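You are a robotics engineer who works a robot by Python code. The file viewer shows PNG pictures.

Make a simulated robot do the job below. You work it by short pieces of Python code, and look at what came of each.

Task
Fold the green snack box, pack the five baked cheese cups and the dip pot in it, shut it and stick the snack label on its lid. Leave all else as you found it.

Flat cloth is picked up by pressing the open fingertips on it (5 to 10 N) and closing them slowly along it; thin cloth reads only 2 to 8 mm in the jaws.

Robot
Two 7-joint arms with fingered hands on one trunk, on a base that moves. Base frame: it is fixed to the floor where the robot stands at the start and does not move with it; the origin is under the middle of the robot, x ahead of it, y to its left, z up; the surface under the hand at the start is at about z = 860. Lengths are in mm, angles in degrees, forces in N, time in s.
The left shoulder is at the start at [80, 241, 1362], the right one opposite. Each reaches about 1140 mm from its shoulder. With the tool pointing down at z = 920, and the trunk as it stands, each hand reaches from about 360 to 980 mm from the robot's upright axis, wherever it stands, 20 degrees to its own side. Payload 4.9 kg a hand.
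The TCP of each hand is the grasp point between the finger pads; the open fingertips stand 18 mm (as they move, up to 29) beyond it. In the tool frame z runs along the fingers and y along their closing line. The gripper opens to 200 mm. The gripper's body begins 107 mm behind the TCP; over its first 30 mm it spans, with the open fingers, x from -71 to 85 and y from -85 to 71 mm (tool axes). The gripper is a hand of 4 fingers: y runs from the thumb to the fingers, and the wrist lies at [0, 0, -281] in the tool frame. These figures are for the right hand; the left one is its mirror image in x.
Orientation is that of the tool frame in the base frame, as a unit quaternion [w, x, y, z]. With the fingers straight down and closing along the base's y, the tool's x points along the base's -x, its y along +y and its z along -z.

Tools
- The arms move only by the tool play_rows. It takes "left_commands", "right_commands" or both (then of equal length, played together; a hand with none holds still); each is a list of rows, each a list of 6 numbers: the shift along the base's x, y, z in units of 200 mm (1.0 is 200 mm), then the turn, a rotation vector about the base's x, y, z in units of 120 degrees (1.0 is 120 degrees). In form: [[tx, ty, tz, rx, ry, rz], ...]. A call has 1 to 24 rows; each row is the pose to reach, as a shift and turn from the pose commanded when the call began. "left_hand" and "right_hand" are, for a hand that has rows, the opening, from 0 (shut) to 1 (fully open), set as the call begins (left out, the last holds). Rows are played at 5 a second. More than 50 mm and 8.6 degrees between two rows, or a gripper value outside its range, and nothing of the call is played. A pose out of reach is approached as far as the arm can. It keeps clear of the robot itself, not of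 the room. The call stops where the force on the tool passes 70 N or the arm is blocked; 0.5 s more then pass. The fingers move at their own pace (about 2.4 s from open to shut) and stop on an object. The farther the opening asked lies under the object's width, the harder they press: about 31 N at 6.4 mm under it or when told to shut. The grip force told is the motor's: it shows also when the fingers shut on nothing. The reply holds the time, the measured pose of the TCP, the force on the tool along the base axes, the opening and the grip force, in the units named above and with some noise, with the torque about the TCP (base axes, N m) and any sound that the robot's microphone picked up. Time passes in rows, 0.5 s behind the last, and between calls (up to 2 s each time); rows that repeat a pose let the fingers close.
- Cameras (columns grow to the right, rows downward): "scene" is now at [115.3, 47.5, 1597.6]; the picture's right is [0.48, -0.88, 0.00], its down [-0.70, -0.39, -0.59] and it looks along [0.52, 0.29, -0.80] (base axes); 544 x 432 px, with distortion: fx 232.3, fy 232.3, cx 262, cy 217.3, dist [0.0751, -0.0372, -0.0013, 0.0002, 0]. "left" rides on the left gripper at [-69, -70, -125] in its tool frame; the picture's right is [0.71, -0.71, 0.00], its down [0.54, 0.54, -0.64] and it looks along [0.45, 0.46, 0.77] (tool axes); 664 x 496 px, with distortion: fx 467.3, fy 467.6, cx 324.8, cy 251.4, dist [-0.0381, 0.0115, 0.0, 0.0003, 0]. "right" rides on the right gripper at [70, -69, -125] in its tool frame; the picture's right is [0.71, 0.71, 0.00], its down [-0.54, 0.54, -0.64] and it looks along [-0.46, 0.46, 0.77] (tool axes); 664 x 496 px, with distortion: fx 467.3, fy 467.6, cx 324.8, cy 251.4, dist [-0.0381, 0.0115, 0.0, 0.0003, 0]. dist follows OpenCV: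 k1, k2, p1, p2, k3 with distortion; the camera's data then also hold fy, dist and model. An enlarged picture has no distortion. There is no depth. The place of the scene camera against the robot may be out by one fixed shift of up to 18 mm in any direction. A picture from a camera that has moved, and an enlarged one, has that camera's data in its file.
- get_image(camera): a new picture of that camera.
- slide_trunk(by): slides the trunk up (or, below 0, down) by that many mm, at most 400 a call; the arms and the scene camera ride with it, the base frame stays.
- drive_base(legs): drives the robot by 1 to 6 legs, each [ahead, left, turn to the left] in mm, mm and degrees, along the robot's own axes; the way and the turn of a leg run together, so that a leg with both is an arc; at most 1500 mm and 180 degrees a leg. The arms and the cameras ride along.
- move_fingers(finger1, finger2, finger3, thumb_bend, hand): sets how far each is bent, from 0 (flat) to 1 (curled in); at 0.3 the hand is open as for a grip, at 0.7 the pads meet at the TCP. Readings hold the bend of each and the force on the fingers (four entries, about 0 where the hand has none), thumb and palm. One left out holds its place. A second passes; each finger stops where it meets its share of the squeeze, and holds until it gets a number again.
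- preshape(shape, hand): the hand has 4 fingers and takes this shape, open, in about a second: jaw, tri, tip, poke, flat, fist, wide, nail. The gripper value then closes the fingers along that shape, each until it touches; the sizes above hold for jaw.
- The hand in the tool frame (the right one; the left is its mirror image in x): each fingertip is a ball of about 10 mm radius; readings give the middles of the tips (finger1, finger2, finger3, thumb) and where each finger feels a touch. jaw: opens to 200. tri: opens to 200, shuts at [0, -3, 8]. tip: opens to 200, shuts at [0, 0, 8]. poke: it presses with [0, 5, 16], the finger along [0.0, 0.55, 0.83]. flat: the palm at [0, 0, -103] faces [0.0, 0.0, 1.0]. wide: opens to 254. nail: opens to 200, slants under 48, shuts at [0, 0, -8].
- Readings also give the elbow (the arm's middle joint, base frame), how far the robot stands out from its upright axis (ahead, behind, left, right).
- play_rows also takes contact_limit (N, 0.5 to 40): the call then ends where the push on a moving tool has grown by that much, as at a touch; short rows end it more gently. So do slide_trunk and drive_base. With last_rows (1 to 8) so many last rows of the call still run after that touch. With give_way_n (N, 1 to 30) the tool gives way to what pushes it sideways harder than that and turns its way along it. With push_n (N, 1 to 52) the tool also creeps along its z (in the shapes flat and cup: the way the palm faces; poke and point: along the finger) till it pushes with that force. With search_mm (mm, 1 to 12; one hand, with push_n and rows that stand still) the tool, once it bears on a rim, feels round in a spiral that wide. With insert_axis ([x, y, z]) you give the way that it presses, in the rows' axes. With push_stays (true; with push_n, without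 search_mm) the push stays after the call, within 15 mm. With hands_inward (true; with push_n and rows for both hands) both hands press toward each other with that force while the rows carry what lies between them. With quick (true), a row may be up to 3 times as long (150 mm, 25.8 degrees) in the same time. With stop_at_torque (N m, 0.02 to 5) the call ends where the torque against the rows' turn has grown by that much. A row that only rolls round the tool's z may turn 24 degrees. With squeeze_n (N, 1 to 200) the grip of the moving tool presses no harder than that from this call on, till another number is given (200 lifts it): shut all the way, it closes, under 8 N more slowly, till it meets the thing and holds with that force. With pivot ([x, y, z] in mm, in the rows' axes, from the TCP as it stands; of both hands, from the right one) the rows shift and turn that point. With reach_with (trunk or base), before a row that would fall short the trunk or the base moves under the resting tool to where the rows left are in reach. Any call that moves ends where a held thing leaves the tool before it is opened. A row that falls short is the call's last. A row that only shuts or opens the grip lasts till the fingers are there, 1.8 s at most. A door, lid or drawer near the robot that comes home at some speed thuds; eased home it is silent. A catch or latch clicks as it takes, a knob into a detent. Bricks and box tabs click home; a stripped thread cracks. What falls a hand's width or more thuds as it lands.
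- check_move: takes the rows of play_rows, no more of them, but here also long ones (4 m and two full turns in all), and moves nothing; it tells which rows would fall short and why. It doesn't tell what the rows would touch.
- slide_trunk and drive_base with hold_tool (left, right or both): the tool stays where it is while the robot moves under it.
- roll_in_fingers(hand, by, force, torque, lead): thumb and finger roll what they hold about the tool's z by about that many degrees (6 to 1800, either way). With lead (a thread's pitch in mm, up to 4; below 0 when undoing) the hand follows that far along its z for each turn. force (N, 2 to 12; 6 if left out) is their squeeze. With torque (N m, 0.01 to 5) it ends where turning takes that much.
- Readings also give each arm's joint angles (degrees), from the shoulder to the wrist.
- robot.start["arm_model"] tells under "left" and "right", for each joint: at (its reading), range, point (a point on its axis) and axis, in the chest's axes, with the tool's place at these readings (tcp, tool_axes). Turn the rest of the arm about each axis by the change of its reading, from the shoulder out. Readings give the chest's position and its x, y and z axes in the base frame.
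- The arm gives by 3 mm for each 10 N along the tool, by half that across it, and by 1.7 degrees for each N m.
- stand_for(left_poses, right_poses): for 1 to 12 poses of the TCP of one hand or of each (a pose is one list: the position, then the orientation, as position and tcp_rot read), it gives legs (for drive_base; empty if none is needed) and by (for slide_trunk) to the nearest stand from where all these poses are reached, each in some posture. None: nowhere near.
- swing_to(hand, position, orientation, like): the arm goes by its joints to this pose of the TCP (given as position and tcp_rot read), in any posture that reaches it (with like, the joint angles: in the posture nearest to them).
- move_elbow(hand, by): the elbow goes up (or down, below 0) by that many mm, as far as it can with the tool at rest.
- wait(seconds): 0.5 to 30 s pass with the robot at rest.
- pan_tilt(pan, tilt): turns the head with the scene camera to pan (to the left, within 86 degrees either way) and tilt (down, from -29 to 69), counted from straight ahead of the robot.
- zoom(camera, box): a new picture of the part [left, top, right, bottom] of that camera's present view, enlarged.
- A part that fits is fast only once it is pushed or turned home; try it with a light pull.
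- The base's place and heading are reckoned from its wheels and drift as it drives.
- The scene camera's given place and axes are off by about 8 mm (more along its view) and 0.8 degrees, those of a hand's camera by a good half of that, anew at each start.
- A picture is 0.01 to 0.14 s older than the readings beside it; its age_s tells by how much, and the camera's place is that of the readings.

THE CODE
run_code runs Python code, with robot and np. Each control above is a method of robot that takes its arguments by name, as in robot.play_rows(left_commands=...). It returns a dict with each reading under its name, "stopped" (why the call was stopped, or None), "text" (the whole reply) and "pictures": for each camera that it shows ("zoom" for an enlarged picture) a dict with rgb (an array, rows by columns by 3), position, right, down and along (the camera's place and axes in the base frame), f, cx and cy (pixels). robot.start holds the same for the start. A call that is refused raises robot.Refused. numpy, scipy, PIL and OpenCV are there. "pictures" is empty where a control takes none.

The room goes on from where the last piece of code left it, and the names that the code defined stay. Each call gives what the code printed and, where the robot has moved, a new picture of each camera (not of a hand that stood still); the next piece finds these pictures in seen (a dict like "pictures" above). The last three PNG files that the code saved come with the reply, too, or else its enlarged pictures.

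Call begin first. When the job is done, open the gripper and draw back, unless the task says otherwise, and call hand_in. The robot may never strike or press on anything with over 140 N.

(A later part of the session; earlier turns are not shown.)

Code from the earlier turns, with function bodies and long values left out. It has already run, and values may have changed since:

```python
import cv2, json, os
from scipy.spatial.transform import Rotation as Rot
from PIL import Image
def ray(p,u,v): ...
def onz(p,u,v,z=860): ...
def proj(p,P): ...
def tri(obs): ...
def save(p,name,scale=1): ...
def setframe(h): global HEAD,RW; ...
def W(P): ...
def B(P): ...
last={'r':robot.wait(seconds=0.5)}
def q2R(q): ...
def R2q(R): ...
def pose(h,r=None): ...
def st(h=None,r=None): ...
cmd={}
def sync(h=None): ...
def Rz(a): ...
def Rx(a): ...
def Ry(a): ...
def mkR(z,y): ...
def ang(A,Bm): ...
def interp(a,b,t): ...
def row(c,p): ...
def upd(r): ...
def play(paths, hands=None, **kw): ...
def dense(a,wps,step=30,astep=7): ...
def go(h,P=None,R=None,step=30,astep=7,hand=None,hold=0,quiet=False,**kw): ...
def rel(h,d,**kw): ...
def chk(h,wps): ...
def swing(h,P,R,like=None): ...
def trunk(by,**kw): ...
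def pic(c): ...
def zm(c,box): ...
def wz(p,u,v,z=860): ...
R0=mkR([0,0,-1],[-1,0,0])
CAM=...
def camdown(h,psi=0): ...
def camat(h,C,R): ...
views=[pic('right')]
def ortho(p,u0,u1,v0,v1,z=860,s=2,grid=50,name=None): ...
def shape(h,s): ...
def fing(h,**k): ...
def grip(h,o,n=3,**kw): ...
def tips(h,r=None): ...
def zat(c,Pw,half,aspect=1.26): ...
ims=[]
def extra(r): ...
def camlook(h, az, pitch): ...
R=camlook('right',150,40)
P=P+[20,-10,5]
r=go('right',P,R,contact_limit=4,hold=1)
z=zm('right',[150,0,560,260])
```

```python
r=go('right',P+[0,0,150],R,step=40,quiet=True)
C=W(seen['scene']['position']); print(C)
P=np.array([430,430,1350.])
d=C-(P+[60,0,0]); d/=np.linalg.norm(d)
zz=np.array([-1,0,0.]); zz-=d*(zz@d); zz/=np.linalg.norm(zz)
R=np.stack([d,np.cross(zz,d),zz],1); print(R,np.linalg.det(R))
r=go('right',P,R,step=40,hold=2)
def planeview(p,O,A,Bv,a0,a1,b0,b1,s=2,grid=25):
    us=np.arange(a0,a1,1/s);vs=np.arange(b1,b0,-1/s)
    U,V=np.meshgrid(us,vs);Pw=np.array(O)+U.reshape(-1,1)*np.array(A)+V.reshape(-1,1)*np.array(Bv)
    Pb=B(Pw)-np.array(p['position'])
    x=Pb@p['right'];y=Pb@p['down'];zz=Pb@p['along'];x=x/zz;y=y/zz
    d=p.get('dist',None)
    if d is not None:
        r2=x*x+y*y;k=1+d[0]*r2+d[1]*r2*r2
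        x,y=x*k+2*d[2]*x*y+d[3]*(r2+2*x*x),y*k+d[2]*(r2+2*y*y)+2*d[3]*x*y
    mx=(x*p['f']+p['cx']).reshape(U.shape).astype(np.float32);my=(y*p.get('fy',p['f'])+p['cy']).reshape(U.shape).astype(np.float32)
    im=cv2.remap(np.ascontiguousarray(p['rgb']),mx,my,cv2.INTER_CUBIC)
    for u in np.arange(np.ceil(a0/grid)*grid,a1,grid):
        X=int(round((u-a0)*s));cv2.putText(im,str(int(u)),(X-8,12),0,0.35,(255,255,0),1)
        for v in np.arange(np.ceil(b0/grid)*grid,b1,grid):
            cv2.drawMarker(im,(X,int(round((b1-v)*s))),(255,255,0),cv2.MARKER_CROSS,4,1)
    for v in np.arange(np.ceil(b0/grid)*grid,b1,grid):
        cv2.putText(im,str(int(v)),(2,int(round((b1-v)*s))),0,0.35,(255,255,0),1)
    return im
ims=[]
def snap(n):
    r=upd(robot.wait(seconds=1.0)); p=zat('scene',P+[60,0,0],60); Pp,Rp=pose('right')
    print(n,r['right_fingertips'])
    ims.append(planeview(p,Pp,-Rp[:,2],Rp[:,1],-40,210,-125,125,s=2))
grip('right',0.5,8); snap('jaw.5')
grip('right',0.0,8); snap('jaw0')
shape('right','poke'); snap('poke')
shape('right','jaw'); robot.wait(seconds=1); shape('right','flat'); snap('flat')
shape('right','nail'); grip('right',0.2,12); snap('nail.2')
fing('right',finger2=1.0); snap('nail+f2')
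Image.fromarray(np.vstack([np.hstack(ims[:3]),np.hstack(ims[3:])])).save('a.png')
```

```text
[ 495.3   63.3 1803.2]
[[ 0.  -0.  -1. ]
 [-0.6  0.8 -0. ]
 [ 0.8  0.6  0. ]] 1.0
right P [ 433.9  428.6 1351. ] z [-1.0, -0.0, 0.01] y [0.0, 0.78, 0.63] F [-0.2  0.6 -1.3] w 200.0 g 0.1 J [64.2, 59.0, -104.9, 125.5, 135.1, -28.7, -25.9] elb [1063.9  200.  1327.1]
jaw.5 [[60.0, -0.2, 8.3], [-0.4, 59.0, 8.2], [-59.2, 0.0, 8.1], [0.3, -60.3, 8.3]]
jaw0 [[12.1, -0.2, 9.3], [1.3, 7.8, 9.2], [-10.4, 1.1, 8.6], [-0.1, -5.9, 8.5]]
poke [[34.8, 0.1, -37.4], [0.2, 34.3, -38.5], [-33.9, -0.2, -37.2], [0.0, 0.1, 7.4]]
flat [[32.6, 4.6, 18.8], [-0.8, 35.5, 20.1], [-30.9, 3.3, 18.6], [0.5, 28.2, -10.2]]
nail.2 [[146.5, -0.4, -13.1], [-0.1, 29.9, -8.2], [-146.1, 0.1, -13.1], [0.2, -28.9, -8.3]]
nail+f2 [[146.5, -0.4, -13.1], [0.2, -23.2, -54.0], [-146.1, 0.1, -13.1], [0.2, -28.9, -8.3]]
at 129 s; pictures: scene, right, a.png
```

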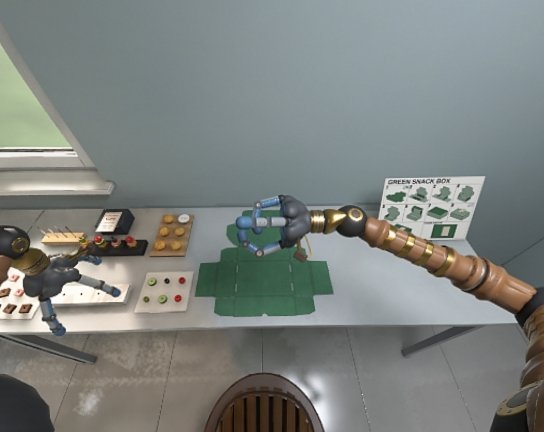

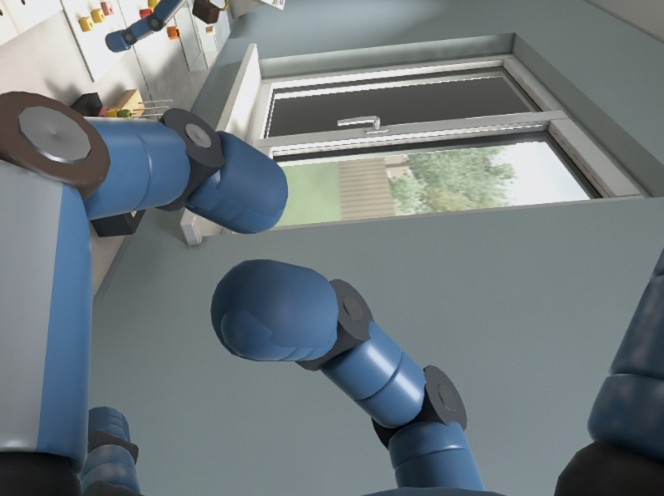

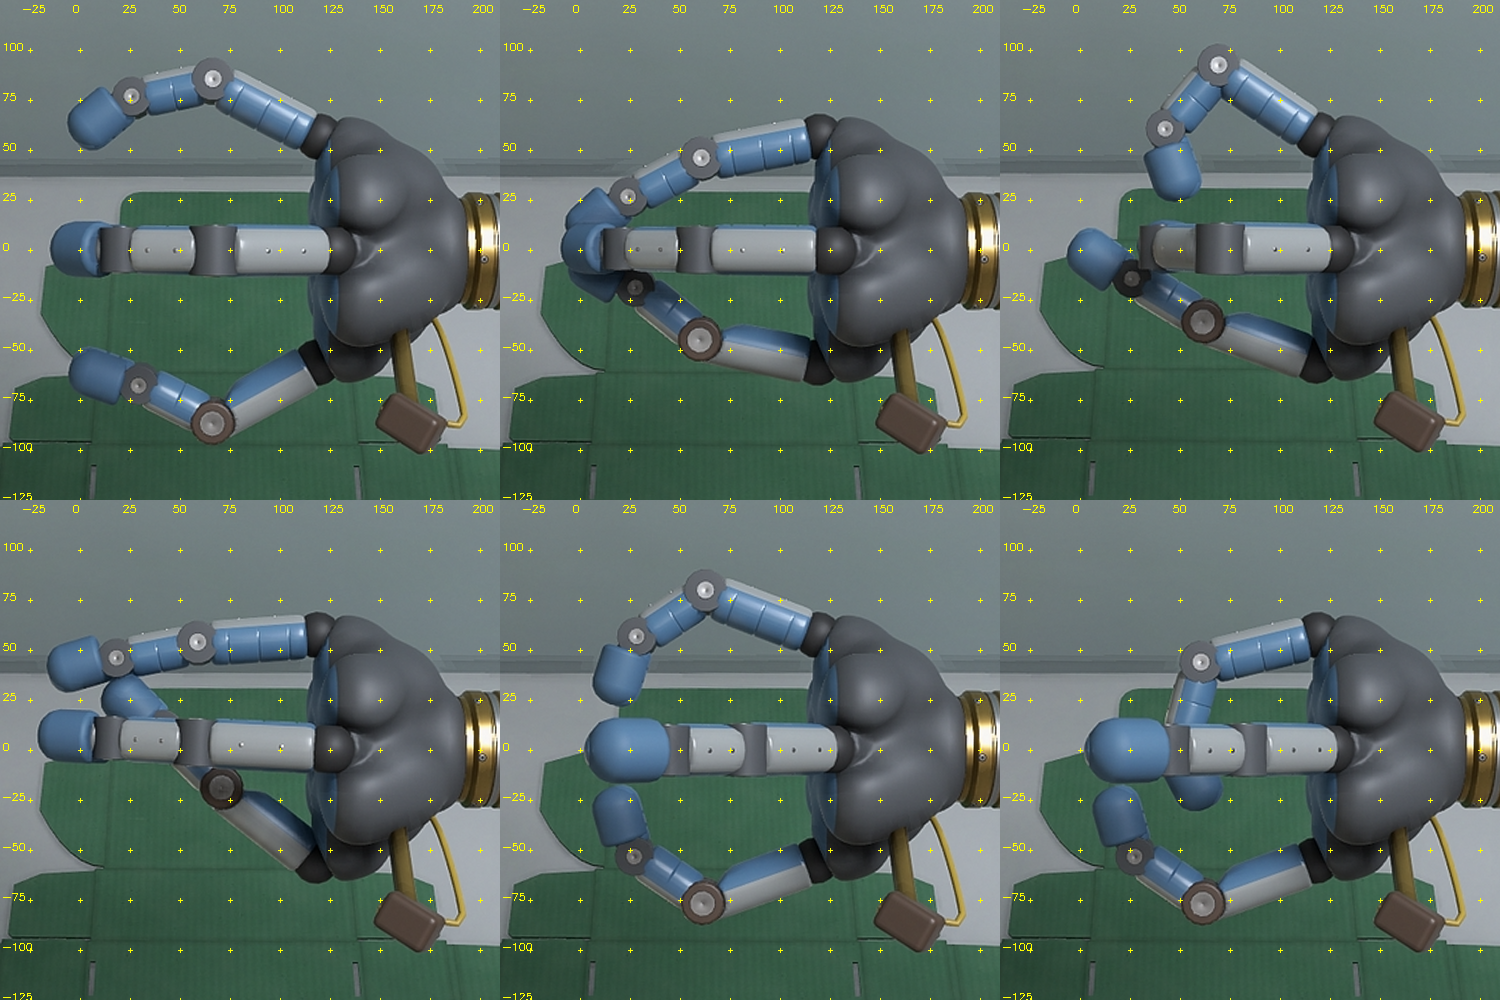

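```python
def orient(az,tilt,roll=0):
    # fingers point toward azimuth az, tilt from vertical; roll 0: thumb on the underside
    a=np.radians(az);t=np.radians(tilt);d=np.array([np.cos(a),np.sin(a),0])
    z=d*np.sin(t)+np.array([0,0,-np.cos(t)]); y=d*np.cos(t)+np.array([0,0,np.sin(t)])
    return mkR(z,y)@Rz(roll)
FC={'j1':[(90,-58),(104,-17),(110,8)],'j.5':[(87,-54),(68,-17),(60,8)],'j0':[(45,-48),(20,-14),(10,8)],'pk':[(36,-49),(14,-14),(0,8)],'ret':[(93,-57),(60,-30),(34,-38)],
    'out':[(103,-66),(132,-36),(147,-13)],'nail':[(79,-50),(55,-15),(29,-8)],'curl':[(44,-48),(4,-40),(-23,-54)]}
def jawf(w):
    r=10+w/2
    if w<=100: t=w/100; a,b=np.array(FC['j0'],float),np.array(FC['j.5'],float)
    else: t=(w-100)/100; a,b=np.array(FC['j.5'],float),np.array(FC['j1'],float)
    return [tuple(x) for x in a+(b-a)*t]
def cfg(name,w=0):
    if name=='jaw': return [jawf(w)]*4
    if name=='tip': return [FC['out'],jawf(w),FC['out'],jawf(w)]
    if name=='nail': return [FC['out'],FC['nail'],FC['out'],FC['nail']]
    if name=='poke': return [FC['ret']]*3+[FC['pk']]
def spheres(h,P,R,c):
    m=1 if h=='right' else -1
    dirs=[np.array([m,0,0.]),np.array([0,1,0.]),np.array([-m,0,0.]),np.array([0,-1,0.])]
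    S=[];N=[]
    for k,(d,f) in enumerate(zip(dirs,c)):
        pts=[d*r+np.array([0,0,z]) for r,z in [(58,-107)]+list(f)]
        for i in range(3):
            for t in np.linspace(0,1,[7,5,4][i])[1:]:
                S.append(list(pts[i]+(pts[i+1]-pts[i])*t)+[11.]);N.append(['f1','f2','f3','th'][k]+'pmd'[i])
    for a in np.radians(np.arange(0,360,30)):
        S.append([45*np.cos(a),45*np.sin(a),-128,25]);N.append('palm')
    S.append([0,0,-145,42]);N.append('palm')
    for z in (-180,-210,-245): S.append([0,0,z,34]);N.append('wrist')
    S.append([0,0,-281,48]);N.append('wrist')
    S.append([m*76,-76,-138,24]);N.append('cam');S.append([m*55,-55,-150,15]);N.append('cam')
    S=np.array(S);return P+S[:,:3]@R.T,S[:,3],N
def hh_clear(a,b):
    D=np.linalg.norm(a[0][:,None]-b[0][None],axis=2)-a[1][:,None]-b[1][None]
    i,j=np.unravel_index(D.argmin(),D.shape);return round(D[i,j],1),a[2][i],b[2][j]
TZ=860.
BOX=dict(c=np.array([499.5,503.5]),yaw=0.,front=0,back=0,lid=0,tuck=0,dl=0,dr=0,efl=0,efr=0,ebl=0,ebr=0,sl=0,sr=0,al=0,ar=0,il=0,ir=0)
HX,HY=126.5,81.75
def T4(R=np.eye(3),t=(0,0,0)):
    T=np.eye(4);T[:3,:3]=R;T[:3,3]=t;return T
def frames(b):
    # each panel frame: origin on hinge, +y outward along panel, +z inner face
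    F={};T0=T4(Rz(b['yaw']),(b['c'][0],b['c'][1],TZ+1.5));F['base']=T0
    def ch(T,t,az,a): return T@T4(Rz(az),(t[0],t[1],0))@T4(Rx(a))
    F['front']=ch(T0,(0,-HY),180,b['front']);F['back']=ch(T0,(0,HY),0,b['back'])
    F['efl']=ch(F['front'],(123.5,0),-90,b['efl']);F['efr']=ch(F['front'],(-123.5,0),90,b['efr'])
    F['ebr']=ch(F['back'],(123.5,0),-90,b['ebr']);F['ebl']=ch(F['back'],(-123.5,0),90,b['ebl'])
    F['lid']=ch(F['back'],(0,78),0,b['lid']);F['tuck']=ch(F['lid'],(0,159.5),0,b['tuck'])
    F['dr']=ch(F['lid'],(115,0),-90,b['dr']);F['dl']=ch(F['lid'],(-115,0),90,b['dl'])
    for s,sg in (('r',1),('l',-1)):
        F['s'+s]=ch(T0,(sg*HX,0),-90*sg,b['s'+s]);F['a'+s]=ch(F['s'+s],(0,79),0,b['a'+s]);F['i'+s]=ch(F['a'+s],(0,6),0,b['i'+s])
    return F
ear=np.array([(2.5,0),(2.5,73),(6,77),(59,77),(71,52),(75,0)]);dust=np.array([(2,0),(4,10),(16,32),(40,52),(70,68),(128,68),(152,0)])
def rect(w,l): return np.array([(-w,0),(w,0),(w,l),(-w,l)])
POLY=dict(base=np.array([(-HX,-HY),(HX,-HY),(HX,HY),(-HX,HY)]),front=rect(124,77),back=rect(123,78),lid=rect(115,159.5),tuck=np.array([(-109.5,0),(109.5,0),(109.5,52),(103,66),(90,71.5),(-90,71.5),(-103,66),(-109.5,52)]),
  efl=ear*[-1,1],efr=ear,ebr=ear*[-1,1],ebl=ear,dr=dust*[-1,1],dl=dust,sr=rect(82.5,79),sl=rect(82.5,79),ar=rect(78.5,6),al=rect(78.5,6),
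  ir=np.array([(-78.5,0),(78.5,0),(75.5,76),(-75.5,76)]),il=np.array([(-78.5,0),(78.5,0),(75.5,76),(-75.5,76)]))
def pp(b,n,x,y,z=0): return (frames(b)[n]@np.array([x,y,z,1.]))[:3]
def polys(b):
    F=frames(b);return {n:(np.c_[POLY[n],np.zeros(len(POLY[n])),np.ones(len(POLY[n]))]@F[n].T)[:,:3] for n in POLY}
def pdist(Q,poly):
    d=np.full(len(Q),1e9);ins=np.zeros(len(Q),bool)
    for i in range(len(poly)):
        a=poly[i].astype(float);c=poly[(i+1)%len(poly)].astype(float);e=c-a
        t=np.clip((Q-a)@e/(e@e),0,1);d=np.minimum(d,np.linalg.norm(Q-a-t[:,None]*e,axis=1))
        cond=((a[1]>Q[:,1])!=(c[1]>Q[:,1]))&(Q[:,0]<(e[0])*(Q[:,1]-a[1])/(e[1]+1e-12)+a[0]);ins^=cond
    return np.where(ins,0,d)
def box_clear(S,b,lim=8):
    F=frames(b);out={}
    for n in POLY:
        L=(S[0]-F[n][:3,3])@F[n][:3,:3];d=np.hypot(pdist(L[:,:2],POLY[n]),L[:,2])-S[1]-1.5
        i=d.argmin()
        if d[i]<lim: out[n]=(round(float(d[i]),1),S[2][i])
    d=S[0][:,2]-S[1]-TZ;d=np.where(S[0][:,1]+S[1]<313,999,d);i=d.argmin()
    if d[i]<lim: out['table']=(round(float(d[i]),1),S[2][i])
    d=930-S[0][:,1]-S[1];i=d.argmin()
    if d[i]<lim+15: out['wall']=(round(float(d[i]),1),S[2][i])
    return out
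def overlay(p,b,name,s=2,only=None,pts=None):
    im=cv2.resize(np.ascontiguousarray(p['rgb']),None,fx=s,fy=s,interpolation=cv2.INTER_CUBIC)
    for n,Q in polys(b).items():
        if only and n not in only: continue
        Q=np.vstack([Q[i]+(Q[(i+1)%len(Q)]-Q[i])*t for i in range(len(Q)) for t in (0,.25,.5,.75)])
        if ((B(Q)-p['position'])@p['along']).min()<20: continue
        uv=(proj(p,B(Q))+.5)*s-.5
        cv2.polylines(im,[np.round(uv*16).astype(np.int32)],True,(255,255,0),1,cv2.LINE_AA,4)
    if pts is not None:
        for uv in (proj(p,B(np.atleast_2d(pts)))+.5)*s-.5: cv2.drawMarker(im,(int(uv[0]),int(uv[1])),(255,0,0),cv2.MARKER_CROSS,10,1)
    if name: Image.fromarray(im).save(name)
    return im
overlay(views[0],BOX,'a.png',s=1.5)
r=shape('right','nail')
r=go('right',[800,505,1100],orient(180,0),step=40)
RL=orient(10,42,90); print(RL@CAM['left'][0])
print(chk('left',[([0,400,1150],interp(cmd['left'],(np.zeros(3),RL),.4)[1]),([400,500,1100],RL),([660,505,875],RL)]))
```

```text
right P [ 805.   500.2 1099.6] z [-0.01, 0.0, -1.0] y [-1.0, -0.0, 0.01] F [ 0.5 -0.3 -0.5] w 200.0 g 0.1 J [54.1, 99.3, -122.8, 116.1, 83.9, -56.0, -30.4] elb [1083.5  287.6 1613. ]
[-145.    45.5   46.7]
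left hand would fall short: row 2, 3 (row 2: joint 6, 7 at its end (1 is at the shoulder); short by 267.0 mm and 42.0 degrees; another posture of the arm reaches the last pose; with reach_with the robot looks for a place from which the rows are in reach)
left fingertips at the last pose, as now bent (base frame): [[759.0, -82.0, 797.0], [761.0, -219.0, 870.0], [892.0, -178.0, 944.0], [890.0, -41.0, 870.0]]
at 134 s; pictures: scene, right, a.png
```

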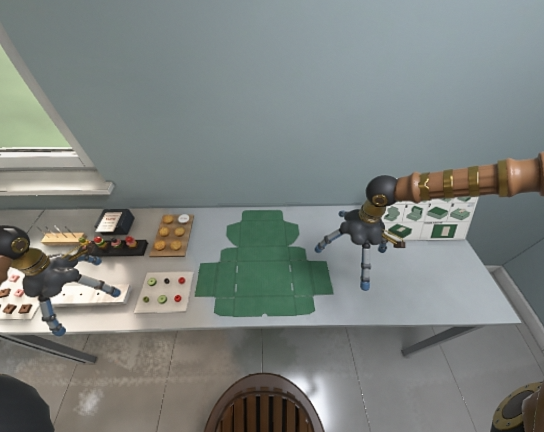

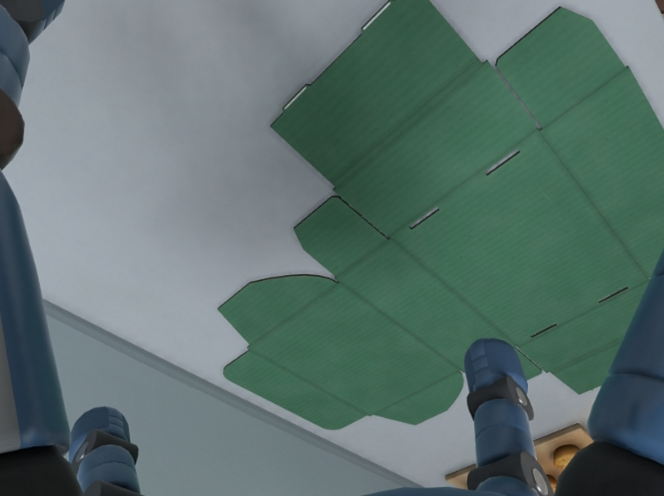

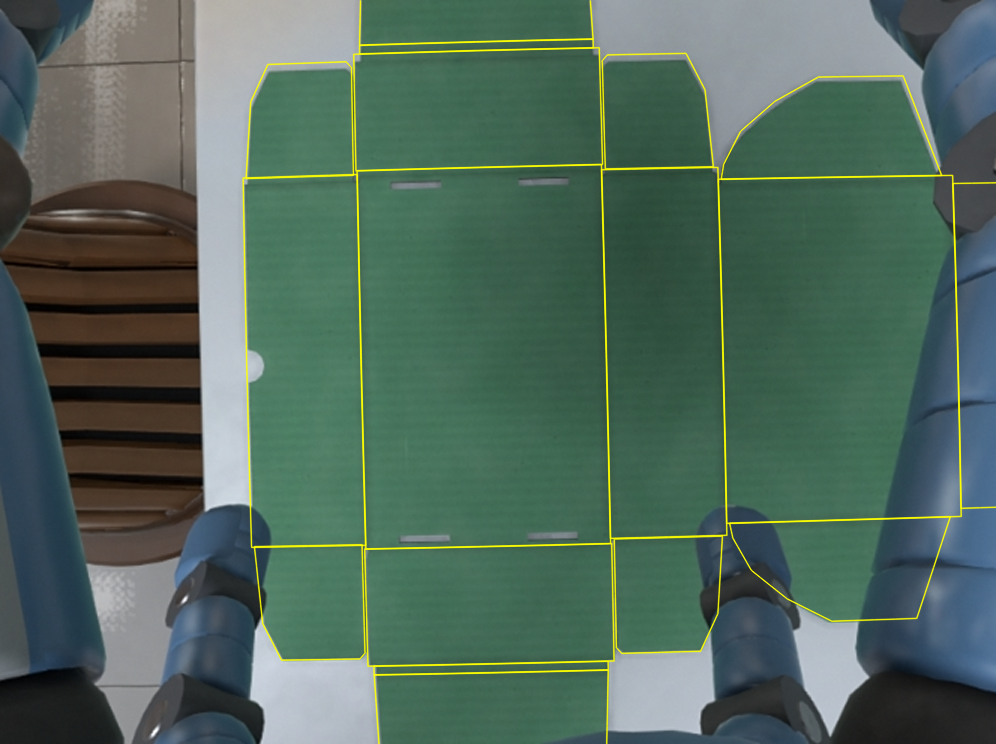

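```python
def settle(h=None,t=0.5):
    r=upd(robot.wait(seconds=t)); return r
def fine(h,P=None,R=None,**kw):
    P=cmd[h][0] if P is None else np.array(P,float); R=cmd[h][1] if R is None else R
    settle(); sync(h); return go(h,P,R,hold=1,**kw)
def force(h,mean=True):
    r=last['r']; k=h+'_mean force'
    return np.array(last['raw'][k] if (mean and k in last['raw']) else r[h+'_wrist_force'])@RW
RL=orient(10,42,-135); print(RL@CAM['left'][0])
print(chk('left',[([100,420,1200],interp(cmd['left'],(np.zeros(3),RL),.4)[1]),([400,500,1100],RL),([650,505,875],RL)]))
```

```text
[-10.3  -2.5 158.7]
left hand would fall short: row 3 (row 3: joint 1 at its end (1 is at the shoulder); short by 180.0 mm and 0.0 degrees; another posture of the arm reaches the last pose; with reach_with the robot looks for a place from which the rows are in reach)
left fingertips at the last pose, as now bent (base frame): [[911.0, -94.0, 922.0], [817.0, -26.0, 818.0], [726.0, -152.0, 818.0], [820.0, -220.0, 923.0]]
at 134 s; pictures: scene
```

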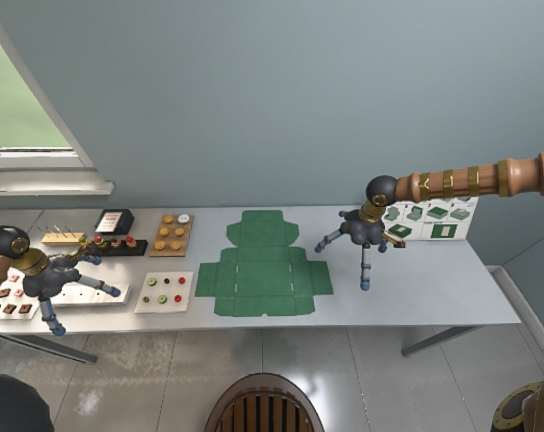

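```python
sync('left')
r=go('left',cmd['left'][0]+[60,30,130],hand=0.0,hold=6)
try:
    r=swing('left',[350,470,1200],RL,like=[53,60,-90,116,75,-70,100])
except robot.Refused as e: print(e)
```

```text
left P [ -30.2  396.8 1208.3] z [0.0, -0.0, -1.0] y [-1.0, 0.03, -0.0] F [0.  0.  0.5] w 116.6 g 0.2 J [-82.5, -59.4, 98.8, 124.9, 68.1, -113.5, 110.3] elb [-134.4   21.2 1341.2]
it found no way there; nothing moved
at 138 s; pictures: scene, left
```

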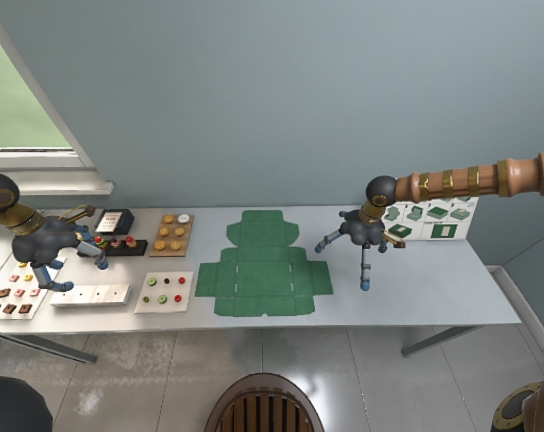

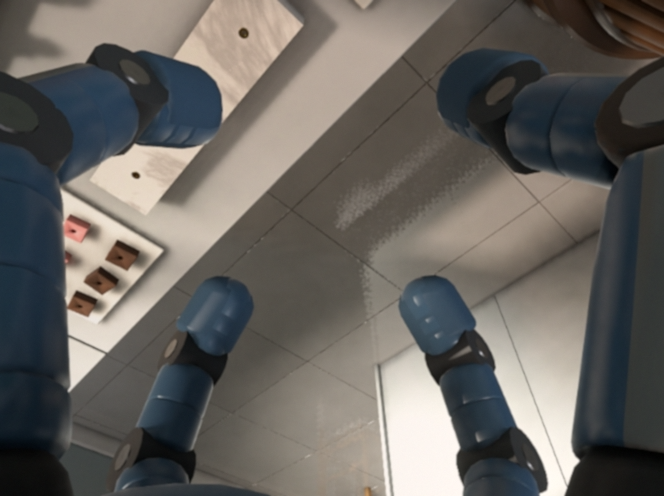

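```python
from scipy.optimize import least_squares
AM=robot.start['arm_model']
def fk(h,q,dz=0,full=False):
    m=AM[h];T=np.eye(4);pts=[]
    for i in range(7):
        a=np.array(m['axis'][i]);p=np.array(m['point'][i]);pts.append((T@np.r_[p,1])[:3])
        Rr=Rot.from_rotvec(a/np.linalg.norm(a)*np.radians(q[i]-m['at'][i])).as_matrix()
        T=T@T4(Rr,p-Rr@p)
    P=(T@np.r_[m['tcp'],1])[:3];R=T[:3,:3]@np.array(m['tool_axes']).T
    C=np.array(last['r']['chest position'])+[0,0,dz];A=np.array(last['r']['chest axes']).T
    if full: return W(C+A@P),RW.T@A@R,W(C+np.array(pts)@A.T)
    return W(C+A@P),RW.T@A@R
for h in ('left','right'):
    P,R,pts=fk(h,last['r'][h+'_joint angles'],full=True);print(P,pose(h)[0],round(ang(R,pose(h)[1]),1),pts[[1,3,5]])
RNG=np.array(AM['left']['range'])
def ik(h,P,R,q0,dz=0,w=0.02):
    q0=np.clip(np.array(q0,float),RNG[:,0]+1,RNG[:,1]-1)
    def f(q):
        p,r=fk(h,q,dz);return np.r_[p-P,Rot.from_matrix(r@R.T).as_rotvec()*300,(q-q0)*w]
    s=least_squares(f,q0,bounds=(RNG[:,0],RNG[:,1]));return s.x,np.linalg.norm(s.fun[:6])
qa=np.array(last['r']['left_joint angles'])
for q in ([-70,-15,70,115,20,-45,90],[0,15,-10,115,10,-45,90],[20,10,-20,115,10,-50,90]):
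    P,R,pts=fk('left',q,full=True);print(q,P,R[:,2].round(2).tolist(),pts[[3,5]])
```

```text
[ -26.7  393.1 1211.5] [ -30.2  396.8 1208.3] 0.2 [[ 256.4   21.6 1563.2]
 [-134.2   21.6 1341.7]
 [ -26.4  392.8 1492.2]]
[ 808.5  498.1 1101.2] [ 805.1  500.9 1100.7] 0.3 [[ 738.1    9.  1562.4]
 [1085.5  289.1 1612.7]
 [ 810.7  497.2 1381.9]]
[-70, -15, 70, 115, 20, -45, 90] [ 234.7  675.6 1103.7] [0.17, 0.88, -0.43] [[ 146.6   26.2 1127.8]
 [ 186.1  427.4 1225.4]]
[0, 15, -10, 115, 10, -45, 90] [ 430.3  777.6 1349. ] [0.31, 0.95, -0.09] [[ 266.8  176.6 1141.8]
 [ 343.9  511.7 1373.8]]
[20, 10, -20, 115, 10, -50, 90] [ 290.4  767.5 1253.5] [0.14, 0.95, -0.27] [[ 232.1  136.2 1129.6]
 [ 252.   499.7 1328.4]]
at 138 s; pictures: none, as the robot has not moved
```

```python
qs=[[-70,-20,70,130,20,-70,100],[-25,8,15,130,15,-65,100],[30,35,-55,128,55,-70,100]]
prev=qa;ok=True
for q in qs:
    for t in (.33,.66,1):
        P,R,pts=fk('left',prev+(np.array(q)-prev)*t,full=True);print(P,R[:,2].round(2).tolist(),pts[3],pts[5]); ok&=(P[2]>1080 and P[1]<760)
    prev=np.array(q,float)
print(ok)
if ok:
    for q in qs:
        P,R=fk('left',q)
        try: swing('left',P,R,like=q)
        except robot.Refused as e: print(e);break
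```

```text
[  44.1  451.3 1126.9] [0.08, 0.24, -0.97] [ -69.8    5.5 1255. ] [  22.4  383.6 1398.5]
[ 134.9  519.8 1098.6] [0.13, 0.5, -0.85] [  13.1    2.  1186.2] [  97.8  378.5 1338.3]
[ 234.2  593.4 1141.1] [0.16, 0.76, -0.63] [ 110.9   14.2 1138.4] [ 189.2  380.  1317.7]
[ 330.4  596.5 1148.5] [0.28, 0.77, -0.57] [ 189.    16.8 1119.2] [ 251.2  380.3 1309.1]
[ 411.5  626.3 1216.8] [0.38, 0.81, -0.44] [ 253.5   53.9 1115.2] [ 306.2  397.7 1341.2]
[ 464.  664. 1328.] [0.43, 0.86, -0.27] [ 291.4  117.7 1125.9] [ 344.2  421.5 1403.3]
[ 557.3  646.3 1426.7] [0.66, 0.74, -0.14] [ 285.9  188.4 1147.2] [ 372.4  438.9 1466.3]
[ 617.   602.4 1466.1] [0.82, 0.56, -0.15] [ 238.1  248.7 1176.2] [ 387.5  446.6 1508.7]
[ 633.8  548.4 1411.6] [0.87, 0.35, -0.34] [ 153.7  280.4 1210.8] [ 388.7  450.6 1507.2]
True
left P [ 235.6  594.6 1140.8] z [0.16, 0.76, -0.63] y [-0.99, 0.12, -0.1] F [-0.2  0.8  1. ] w 0.0 g 30.6 J [-76.1, -27.7, 71.0, 130.6, 19.8, -67.2, 108.8] elb [  55.8   16.1 1159.4]
left P [ 465.9  664.1 1328. ] z [0.42, 0.86, -0.27] y [-0.88, 0.31, -0.37] F [ 0.1 -0.1 -0.5] w 0.0 g 30.5 J [-28.1, 8.2, 17.8, 130.8, 14.3, -66.0, 100.0] elb [ 294.   118.7 1125.8]
left P [ 637.4  547.1 1409.6] z [0.87, 0.35, -0.34] y [-0.44, 0.86, -0.25] F [ 0.5  0.8 -0.4] w 0.0 g 30.9 J [44.1, 65.9, -84.2, 128.8, 53.5, -41.5, 125.7] elb [   5.4  351.5 1386. ]
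at 152 s; pictures: scene, left
```

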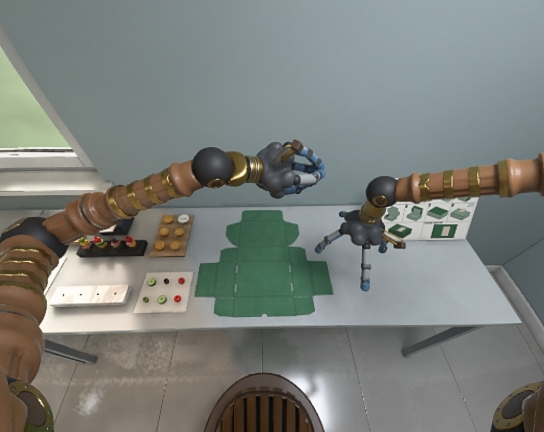

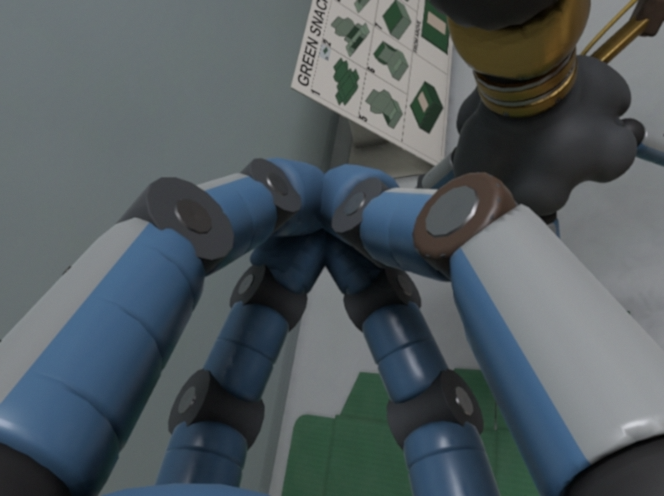

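```python
r=go('left',[450,500,1200],RL,hand=0.2)
r=go('left',[560,500,1000],RL)
fine('left')
fine('right',[860,505,920],orient(180,0),hand=0.2); r=grip('right',0.2,8)
fine('right',[860,505,880])
def touch(h,d,lim=2,step=2,quiet=False,**kw):
    r=go(h,cmd[h][0]+np.array(d,float),step=step,contact_limit=lim,quiet=True,**kw); s=r['stopped']
    settle(); 
    if not quiet: print(h,'stop',bool(s),'P',pose(h)[0],'F',force(h),'\n tips',tips(h).round(1).tolist(),last['r'][h+'_finger forces'])
    if s: sync(h)
    return s
touch('right',[0,0,-30],lim=2,step=1.5)
print(last['raw']['text'])
```

```text
left P [ 448.5  500.2 1200.1] z [0.66, 0.11, -0.74] y [-0.64, 0.61, -0.48] F [ 0.3  0.1 -0.2] w 39.8 g 0.0 J [62.7, 72.0, -101.6, 125.6, 80.9, -51.1, 116.6] elb [ -95.5  259.  1412.3]
left P [ 558.5  499.4 1000.9] z [0.66, 0.11, -0.75] y [-0.64, 0.61, -0.47] F [-0.3  1.3  0.2] w 39.8 g 0.1 J [50.7, 55.0, -112.8, 107.4, 61.5, -41.8, 117.1] elb [   9.2  281.4 1293.4]
left P [560.7 500.3 999.1] z [0.66, 0.12, -0.74] y [-0.64, 0.6, -0.47] F [-0.4  0.3 -0.6] w 39.8 g 0.0 J [51.0, 54.4, -112.9, 107.2, 60.7, -41.3, 117.3] elb [   7.3  277.4 1291.3]
right P [858.5 510.1 920.6] z [0.0, 0.0, -1.0] y [-1.0, -0.0, -0.0] F [ 0.1  0.9 -0.1] w 48.9 g 0.1 J [56.0, 80.0, -129.1, 98.9, 70.2, -54.2, -38.5] elb [1087.4  269.1 1457.4]
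right P [858.4 503.1 878.8] z [0.0, -0.0, -1.0] y [-1.0, -0.0, -0.0] F [ 0.4 -0.3 -0.8] w 38.7 g 0.0 J [55.6, 76.1, -130.8, 95.0, 67.8, -52.5, -39.2] elb [1076.3  266.2 1427. ]
  >> stopped in row 14 (right hand): the force on the tool changed by as much as was asked; the commanded pose now lies on the row's line, as far along as the tool got
right stop True P [858.9 503.8 862.3] F [ 0.1 -0.1  0.6] 
 tips [[859.0, 357.4, 875.9], [829.0, 504.3, 870.4], [859.0, 647.4, 874.3], [889.3, 504.4, 870.4]] [0.0, 0.1, 0.0, 0.0, 0.3, 0.0]
time: 169.8
left_position: [750.3, -58.4, 998.7]
left_tcp_rot: [0.276, -0.075, 0.93, -0.233]
left_wrist_force: [-0.2, 0.7, -0.7]
left_mean force: [-0.16, -0.35, -0.01]
left_moment: [0.02, -0.04, -0.01]
left_grip_width: 39.8
left_gripper_force: 0.0
left_shape: jaw
left_bend: [0.62, 0.62, 0.62, 0.62]
left_finger forces: [0.1, 0.1, 0.0, 0.1, 0.0, 0.1]
left_fingertips: [[-29.9, 0.3, 8.3], [0.5, 30.6, 7.3], [29.8, 0.1, 8.1], [-0.6, -29.4, 7.7]]
left_joint angles: [50.7, 54.8, -113.0, 107.4, 60.7, -41.0, 117.7]
left_elbow: [207.2, 189.7, 1289.9]
right_position: [958.6, -269.5, 862.3]
right_tcp_rot: [-0.001, -0.373, 0.928, -0.002]
right_wrist_force: [0.4, -1.0, 0.4]
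right_mean force: [-0.04, -0.17, 0.63]
right_moment: [-0.04, -0.03, 0.01]
right_grip_width: 39.2
right_gripper_force: 0.0
right_shape: nail
right_bend: [0.0, 0.67, 0.0, 0.57]
right_finger forces: [0.0, 0.1, 0.0, 0.0, 0.3, 0.0]
right_fingertips: [[146.5, -0.4, -13.1], [-0.4, 29.9, -8.2], [-143.5, 0.1, -12.5], [-0.6, -30.4, -8.0]]
right_joint angles: [57.1, 72.1, -128.8, 92.5, 65.5, -54.4, -41.6]
right_elbow: [928.4, -599.6, 1398.2]
trunk travel left (down, up): [-580.0, 260.0]
robot x, y, heading: [292.2, -401.4, 42.3]
stands out: [737.0, 300.0, 571.0, 659.0]
chest position: [299.8, -397.4, 1561.0]
chest axes: [[0.7383, 0.6744, -0.0041], [-0.6744, 0.7383, 0.0008], [0.0036, 0.0022, 1.0]]
head pan, tilt: [0.0, 50.0]
at 170 s; pictures: scene, right, left
```

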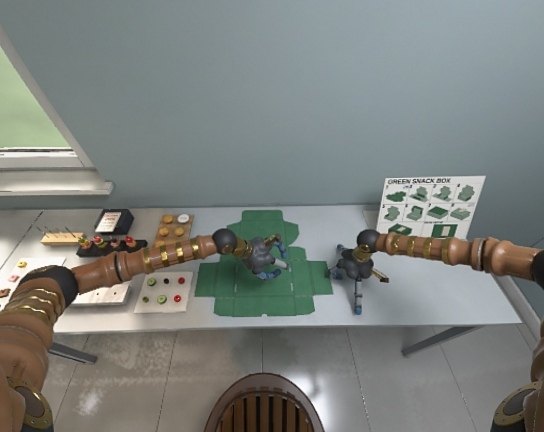

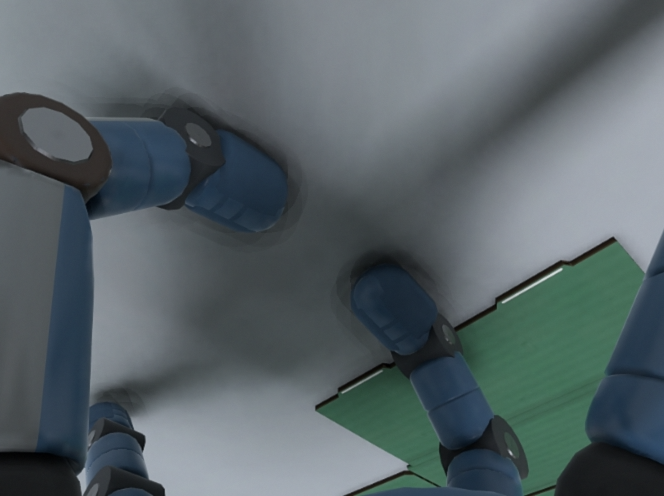

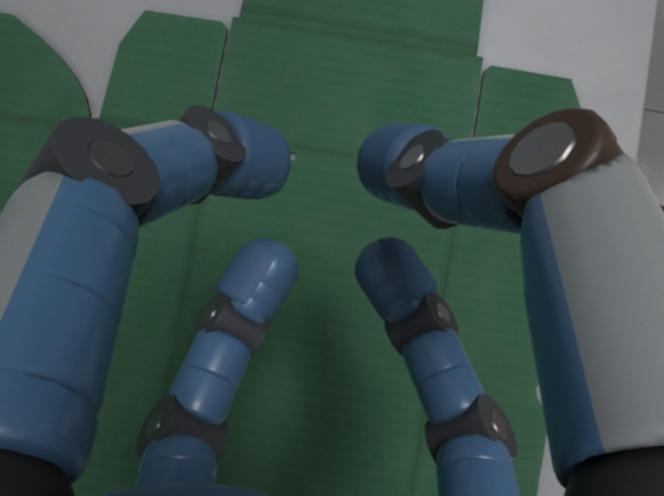

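```python
def lowtip(h,R,n=2):
    t=np.array(last['r'][h+'_fingertips'])@R.T; i=np.argsort(t[:,2])[:n]; return t[i].mean(0)
def S_(h,c,P=None,R=None): return spheres(h,cmd[h][0] if P is None else P,cmd[h][1] if R is None else R,c)
go('right',[860,505,900],quiet=True); fing('right',finger2=1.0); settle(t=1)
RL=orient(0,45,-135)
PL=np.array([655,503,873.])-lowtip('left',RL)
cR=[FC['out'],FC['curl'],FC['out'],FC['nail']]
print(PL,hh_clear(spheres('left',PL,RL,cfg('jaw',40)),spheres('right',np.array([750,505,862.]),orient(180,0),cR)),box_clear(spheres('left',PL,RL,cfg('jaw',40)),BOX))
go('left',PL+[0,0,20],RL); fine('left',PL+[0,0,8])
touch('left',[0,0,-20],lim=5,step=1.5)
```

```text
[664.8 502.9 893.7] (np.float64(6.9), 'f1d', 'f2p') {'sr': (-1.0, 'f2d'), 'table': (2.0, 'f2d')}
left P [664.3 503.1 912.5] z [0.71, 0.0, -0.7] y [-0.5, 0.71, -0.5] F [ 0.6 -0.2 -0.6] w 39.8 g 0.0 J [32.7, 49.5, -109.3, 85.6, 77.8, -32.2, 94.3] elb [ 115.2  326.6 1262.4]
left P [666.3 502.8 900.7] z [0.71, 0.0, -0.71] y [-0.5, 0.7, -0.5] F [-1.3 -0.   0.1] w 39.8 g 0.0 J [31.7, 48.9, -108.9, 83.7, 78.3, -32.3, 93.1] elb [ 122.2  326.3 1258.2]
  >> stopped in row 10 (left hand): the force on the tool changed by as much as was asked; the commanded pose now lies on the row's line, as far along as the tool got
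left stop True P [666.2 504.2 894.1] F [ 0.7 -0.1  3.8] 
 tips [[686.8, 525.6, 902.9], [657.0, 524.7, 873.9], [657.5, 484.2, 874.6], [686.7, 483.9, 903.7]] [0.0, 1.5, 2.0, 0.0, 0.0, 0.0]
at 179 s; pictures: scene, right, left
```

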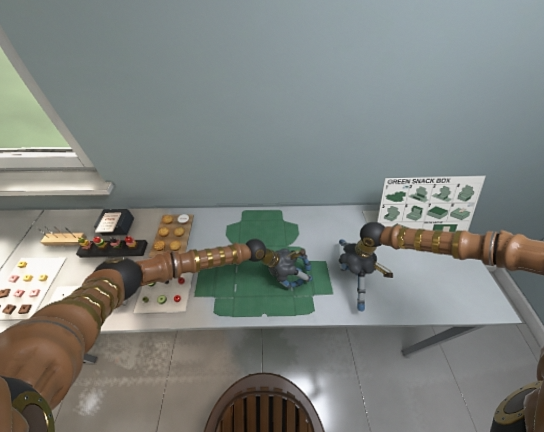

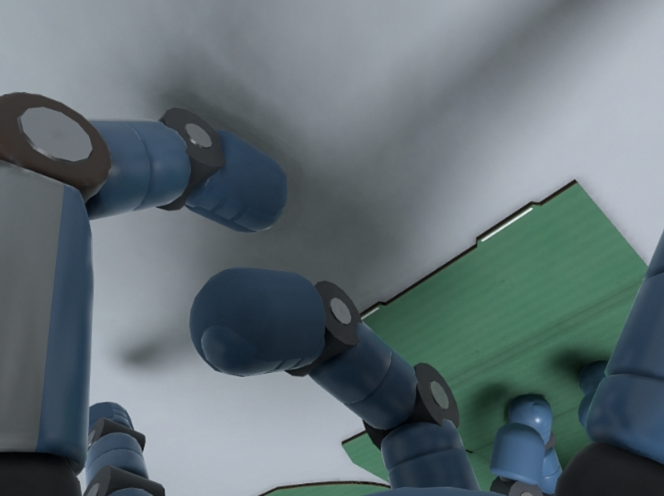

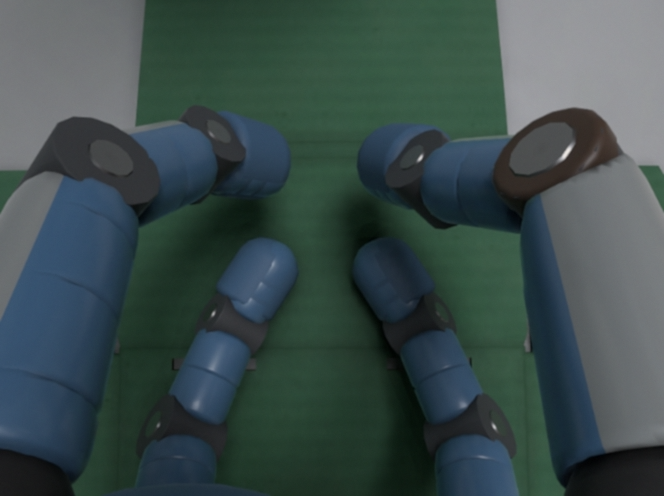

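```python
rel('left',[0,0,-2.5],hold=2)
go('right',[780,505,875],quiet=True); fine('right',[780,505,868])
touch('right',[0,0,-12],lim=2,step=1)
rel('right',[0,0,-0.5],hold=2)
for i in range(10):
    rel('right',[-2,0,0],hold=2,quiet=True)
    f=force('right'); print(pose('right')[0],tips('right')[3],f,force('left'))
    if abs(f[0])>9: break
save(zm('right',[150,80,450,320]),'a.png')
```

```text
left P [665.9 504.5 893.7] z [0.71, -0.0, -0.71] y [-0.5, 0.71, -0.5] F [-0.5 -1.2  7.4] w 40.3 g 0.0 J [31.2, 48.1, -108.5, 82.4, 78.8, -32.2, 91.9] elb [ 126.9  321.3 1254. ]
right P [780.5 505.3 868.1] z [0.0, -0.0, -1.0] y [-1.0, 0.0, -0.0] F [-0.1  0.3  0.6] w 134.2 g 0.0 J [51.4, 69.8, -126.4, 94.8, 62.4, -58.3, -33.3] elb [1042.2  284.4 1380.9]
  >> stopped in row 8 (right hand): the force on the tool changed by as much as was asked; the commanded pose now lies on the row's line, as far along as the tool got
right stop True P [781.2 506.  862.8] F [ 0.  -0.3  0.5] 
 tips [[781.3, 359.6, 876.3], [807.3, 506.5, 918.7], [781.3, 649.6, 874.9], [810.4, 505.7, 870.9]] [0.0, 0.1, 0.0, 0.1, 0.3, 0.1]
right P [781.2 506.2 862.4] z [0.0, -0.0, -1.0] y [-1.0, 0.0, -0.0] F [-0.5 -0.4  2.4] w 134.1 g 1.2 J [51.2, 69.2, -126.6, 94.0, 62.0, -58.0, -33.5] elb [1042.   280.9 1378.3]
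[779.7 506.6 860.7] [808.9 506.3 868.9] [ 0.8 -0.5  3. ] [-0.4  0.   1.4]
[778.  505.2 862.3] [807.2 504.8 870.5] [0.9 0.2 2.9] [ 0.  -0.2  1.6]
[775.4 504.9 861.4] [804.6 504.6 869.6] [ 1.1 -0.2  2.6] [0.1 0.1 1.2]
[772.4 505.3 862. ] [801.3 504.9 869.6] [ 0.3 -0.2  1.2] [0.  0.  0.7]
[771.4 505.3 861.6] [800.3 504.8 869.2] [0.1 0.3 1.3] [0.1 0.2 0. ]
[768.7 506.3 860.7] [798.3 506.3 868.4] [0.5 0.2 1.9] [-0.1  0.1  0.6]
[767.1 505.3 861. ] [796.8 504.9 868.9] [ 0.3 -0.7  0.6] [-0.5  0.6 -0.4]
[765.1 505.  861.7] [793.7 504.5 870.5] [ 0.5 -0.2  2.1] [ 0.  0. -0.]
[763.  505.6 861.7] [791.7 505.1 870.5] [0.7 0.1 2.9] [-0.1  0.4  0.1]
[760.9 506.  861.3] [791.3 506.  869.4] [2.2 0.4 2.9] [ 0.1 -0.2  0.1]
at 194 s; pictures: scene, right, a.png
```

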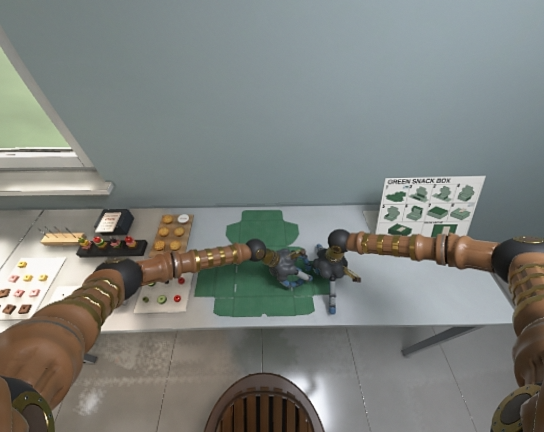

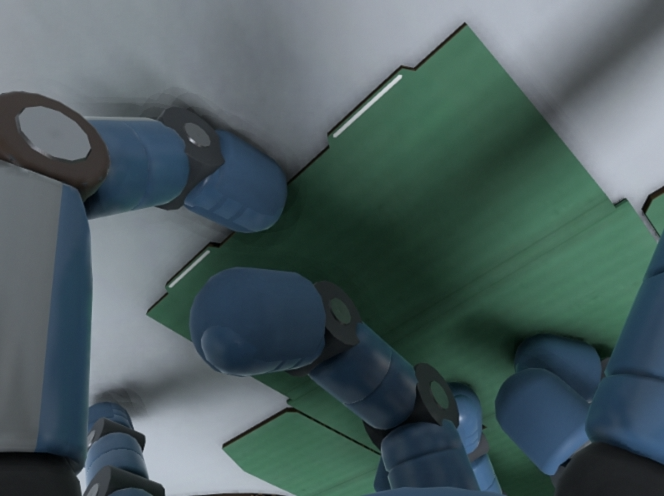

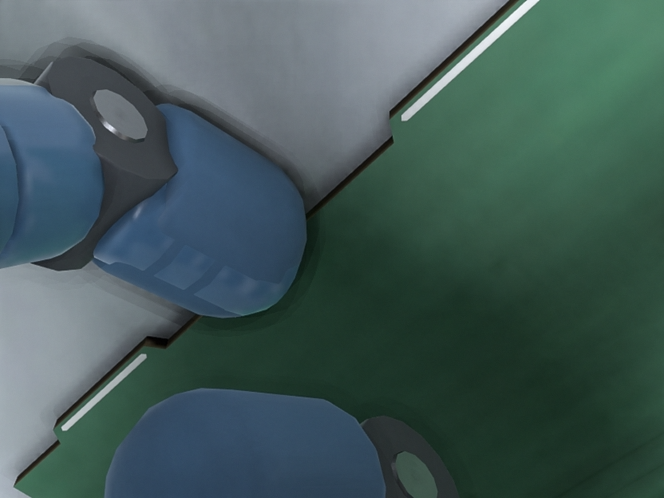

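```python
print(tips('left'),pose('left')[0],cmd['left'][0],last['r']['left_fingertips'])
rel('right',[8,0,0],hold=1)
try:
    r=grip('left',0.2,8,push_n=12,push_stays=True,insert_axis=[0,0,-1])
    st('left');print(tips('left'),last['r']['left_fingertips'])
    for i in range(3):
        settle(t=2);print(force('left'),pose('left')[0])
except robot.Refused as e: print(e)
```

```text
[[686.4 525.  903.1]
 [656.6 524.5 873.7]
 [657.3 482.5 873.8]
 [686.3 483.3 903.9]] [665.8 503.5 894.3] [666.2 504.2 891.6] [[-29.9, 0.3, 8.3], [-0.1, 29.7, 8.1], [29.4, -0.3, 8.5], [-0.6, -29.4, 7.7]]
right P [767.7 506.3 860.5] z [0.0, -0.0, -1.0] y [-1.0, -0.0, -0.0] F [-0.3  0.1  0.3] w 134.1 g 0.9 J [50.4, 68.6, -126.1, 94.3, 61.4, -58.8, -32.3] elb [1036.6  285.5 1376.3]
left P [666.5 503.5 894.5] z [0.71, 0.0, -0.71] y [-0.5, 0.7, -0.5] F [ 0.2 -1.6 15.6] w 39.4 g 0.1 J [31.2, 47.8, -108.2, 82.2, 78.7, -32.4, 91.7] elb [ 130.3  317.5 1251.7]
[[687.1 525.  903.4]
 [658.5 524.1 875.8]
 [658.1 483.9 874.5]
 [687.  483.3 904.1]] [[-29.9, 0.3, 8.3], [-1.2, 27.9, 7.6], [28.1, 0.4, 8.1], [-0.6, -29.4, 7.7]]
[ 1.5 -1.6 13.9] [667.2 503.6 894.6]
[ 1.7 -0.9 11.5] [667.2 503.8 893.8]
[ 0.7 -0.9 11.2] [666.8 503.8 894.1]
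at 203 s; pictures: scene, right
```

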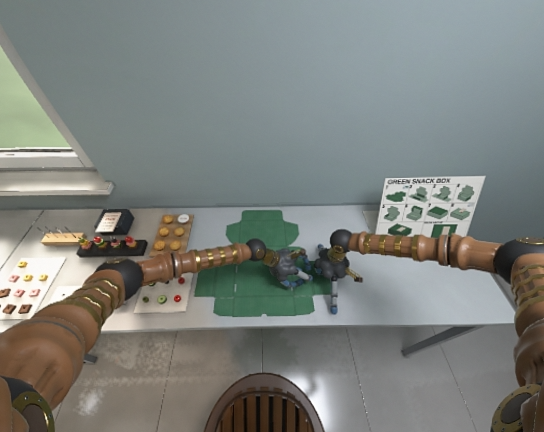

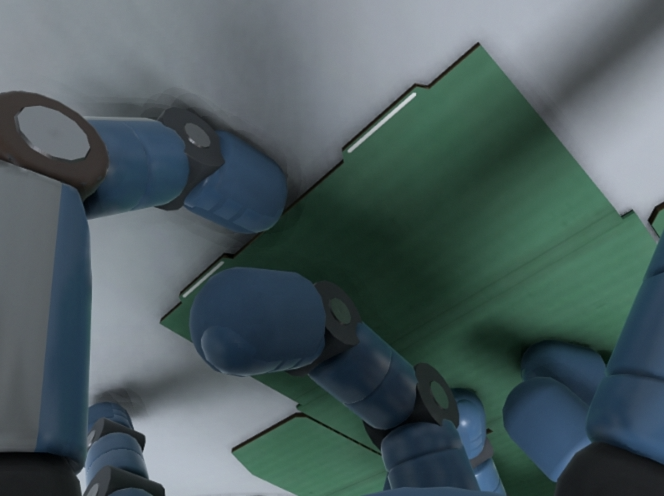

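```python
rel('right',[0,0,-1],hold=2)
for i in range(9):
    rel('right',[-2,0,0],hold=2,quiet=True)
    f=force('right'); print(pose('right')[0],tips('right')[3],f,force('left'))
    if abs(f[0])>6: break
save(zm('right',[150,80,450,320]),'a.png')
```

```text
right P [767.9 506.8 860.3] z [0.0, -0.0, -1.0] y [-1.0, 0.0, -0.0] F [-0.6  0.1  1.8] w 133.9 g 1.2 J [50.3, 68.5, -126.0, 93.9, 61.5, -58.7, -32.5] elb [1034.4  288.3 1376.2]
[767.4 505.8 861. ] [797.3 505.4 869. ] [ 1.  -0.3  2.2] [ 0.   0.  11.7]
[766.7 504.3 860.9] [796.6 503.8 868.9] [0.6 0.6 2.4] [ 0.5 -0.2 11.1]
[762.3 505.  860.8] [792.1 504.5 868.8] [1.  0.1 2.4] [ 0.2 -0.6 11.8]
[761.2 505.  861.1] [791.  504.6 869.2] [1.5 0.3 3.1] [-0.5 -1.  12.4]
[760.2 504.  860.7] [791.5 503.7 868.4] [3.2 0.6 3.1] [-0.2 -0.3 12.4]
[759.6 504.5 860.9] [792.1 504.4 869.1] [4.7 0.3 4.8] [-0.2 -0.2 12.9]
[759.7 504.3 862.4] [792.2 504.4 870.7] [6.8 0.2 6.7] [ 0.1 -0.2 12.9]
at 209 s; pictures: scene, right, a.png
```

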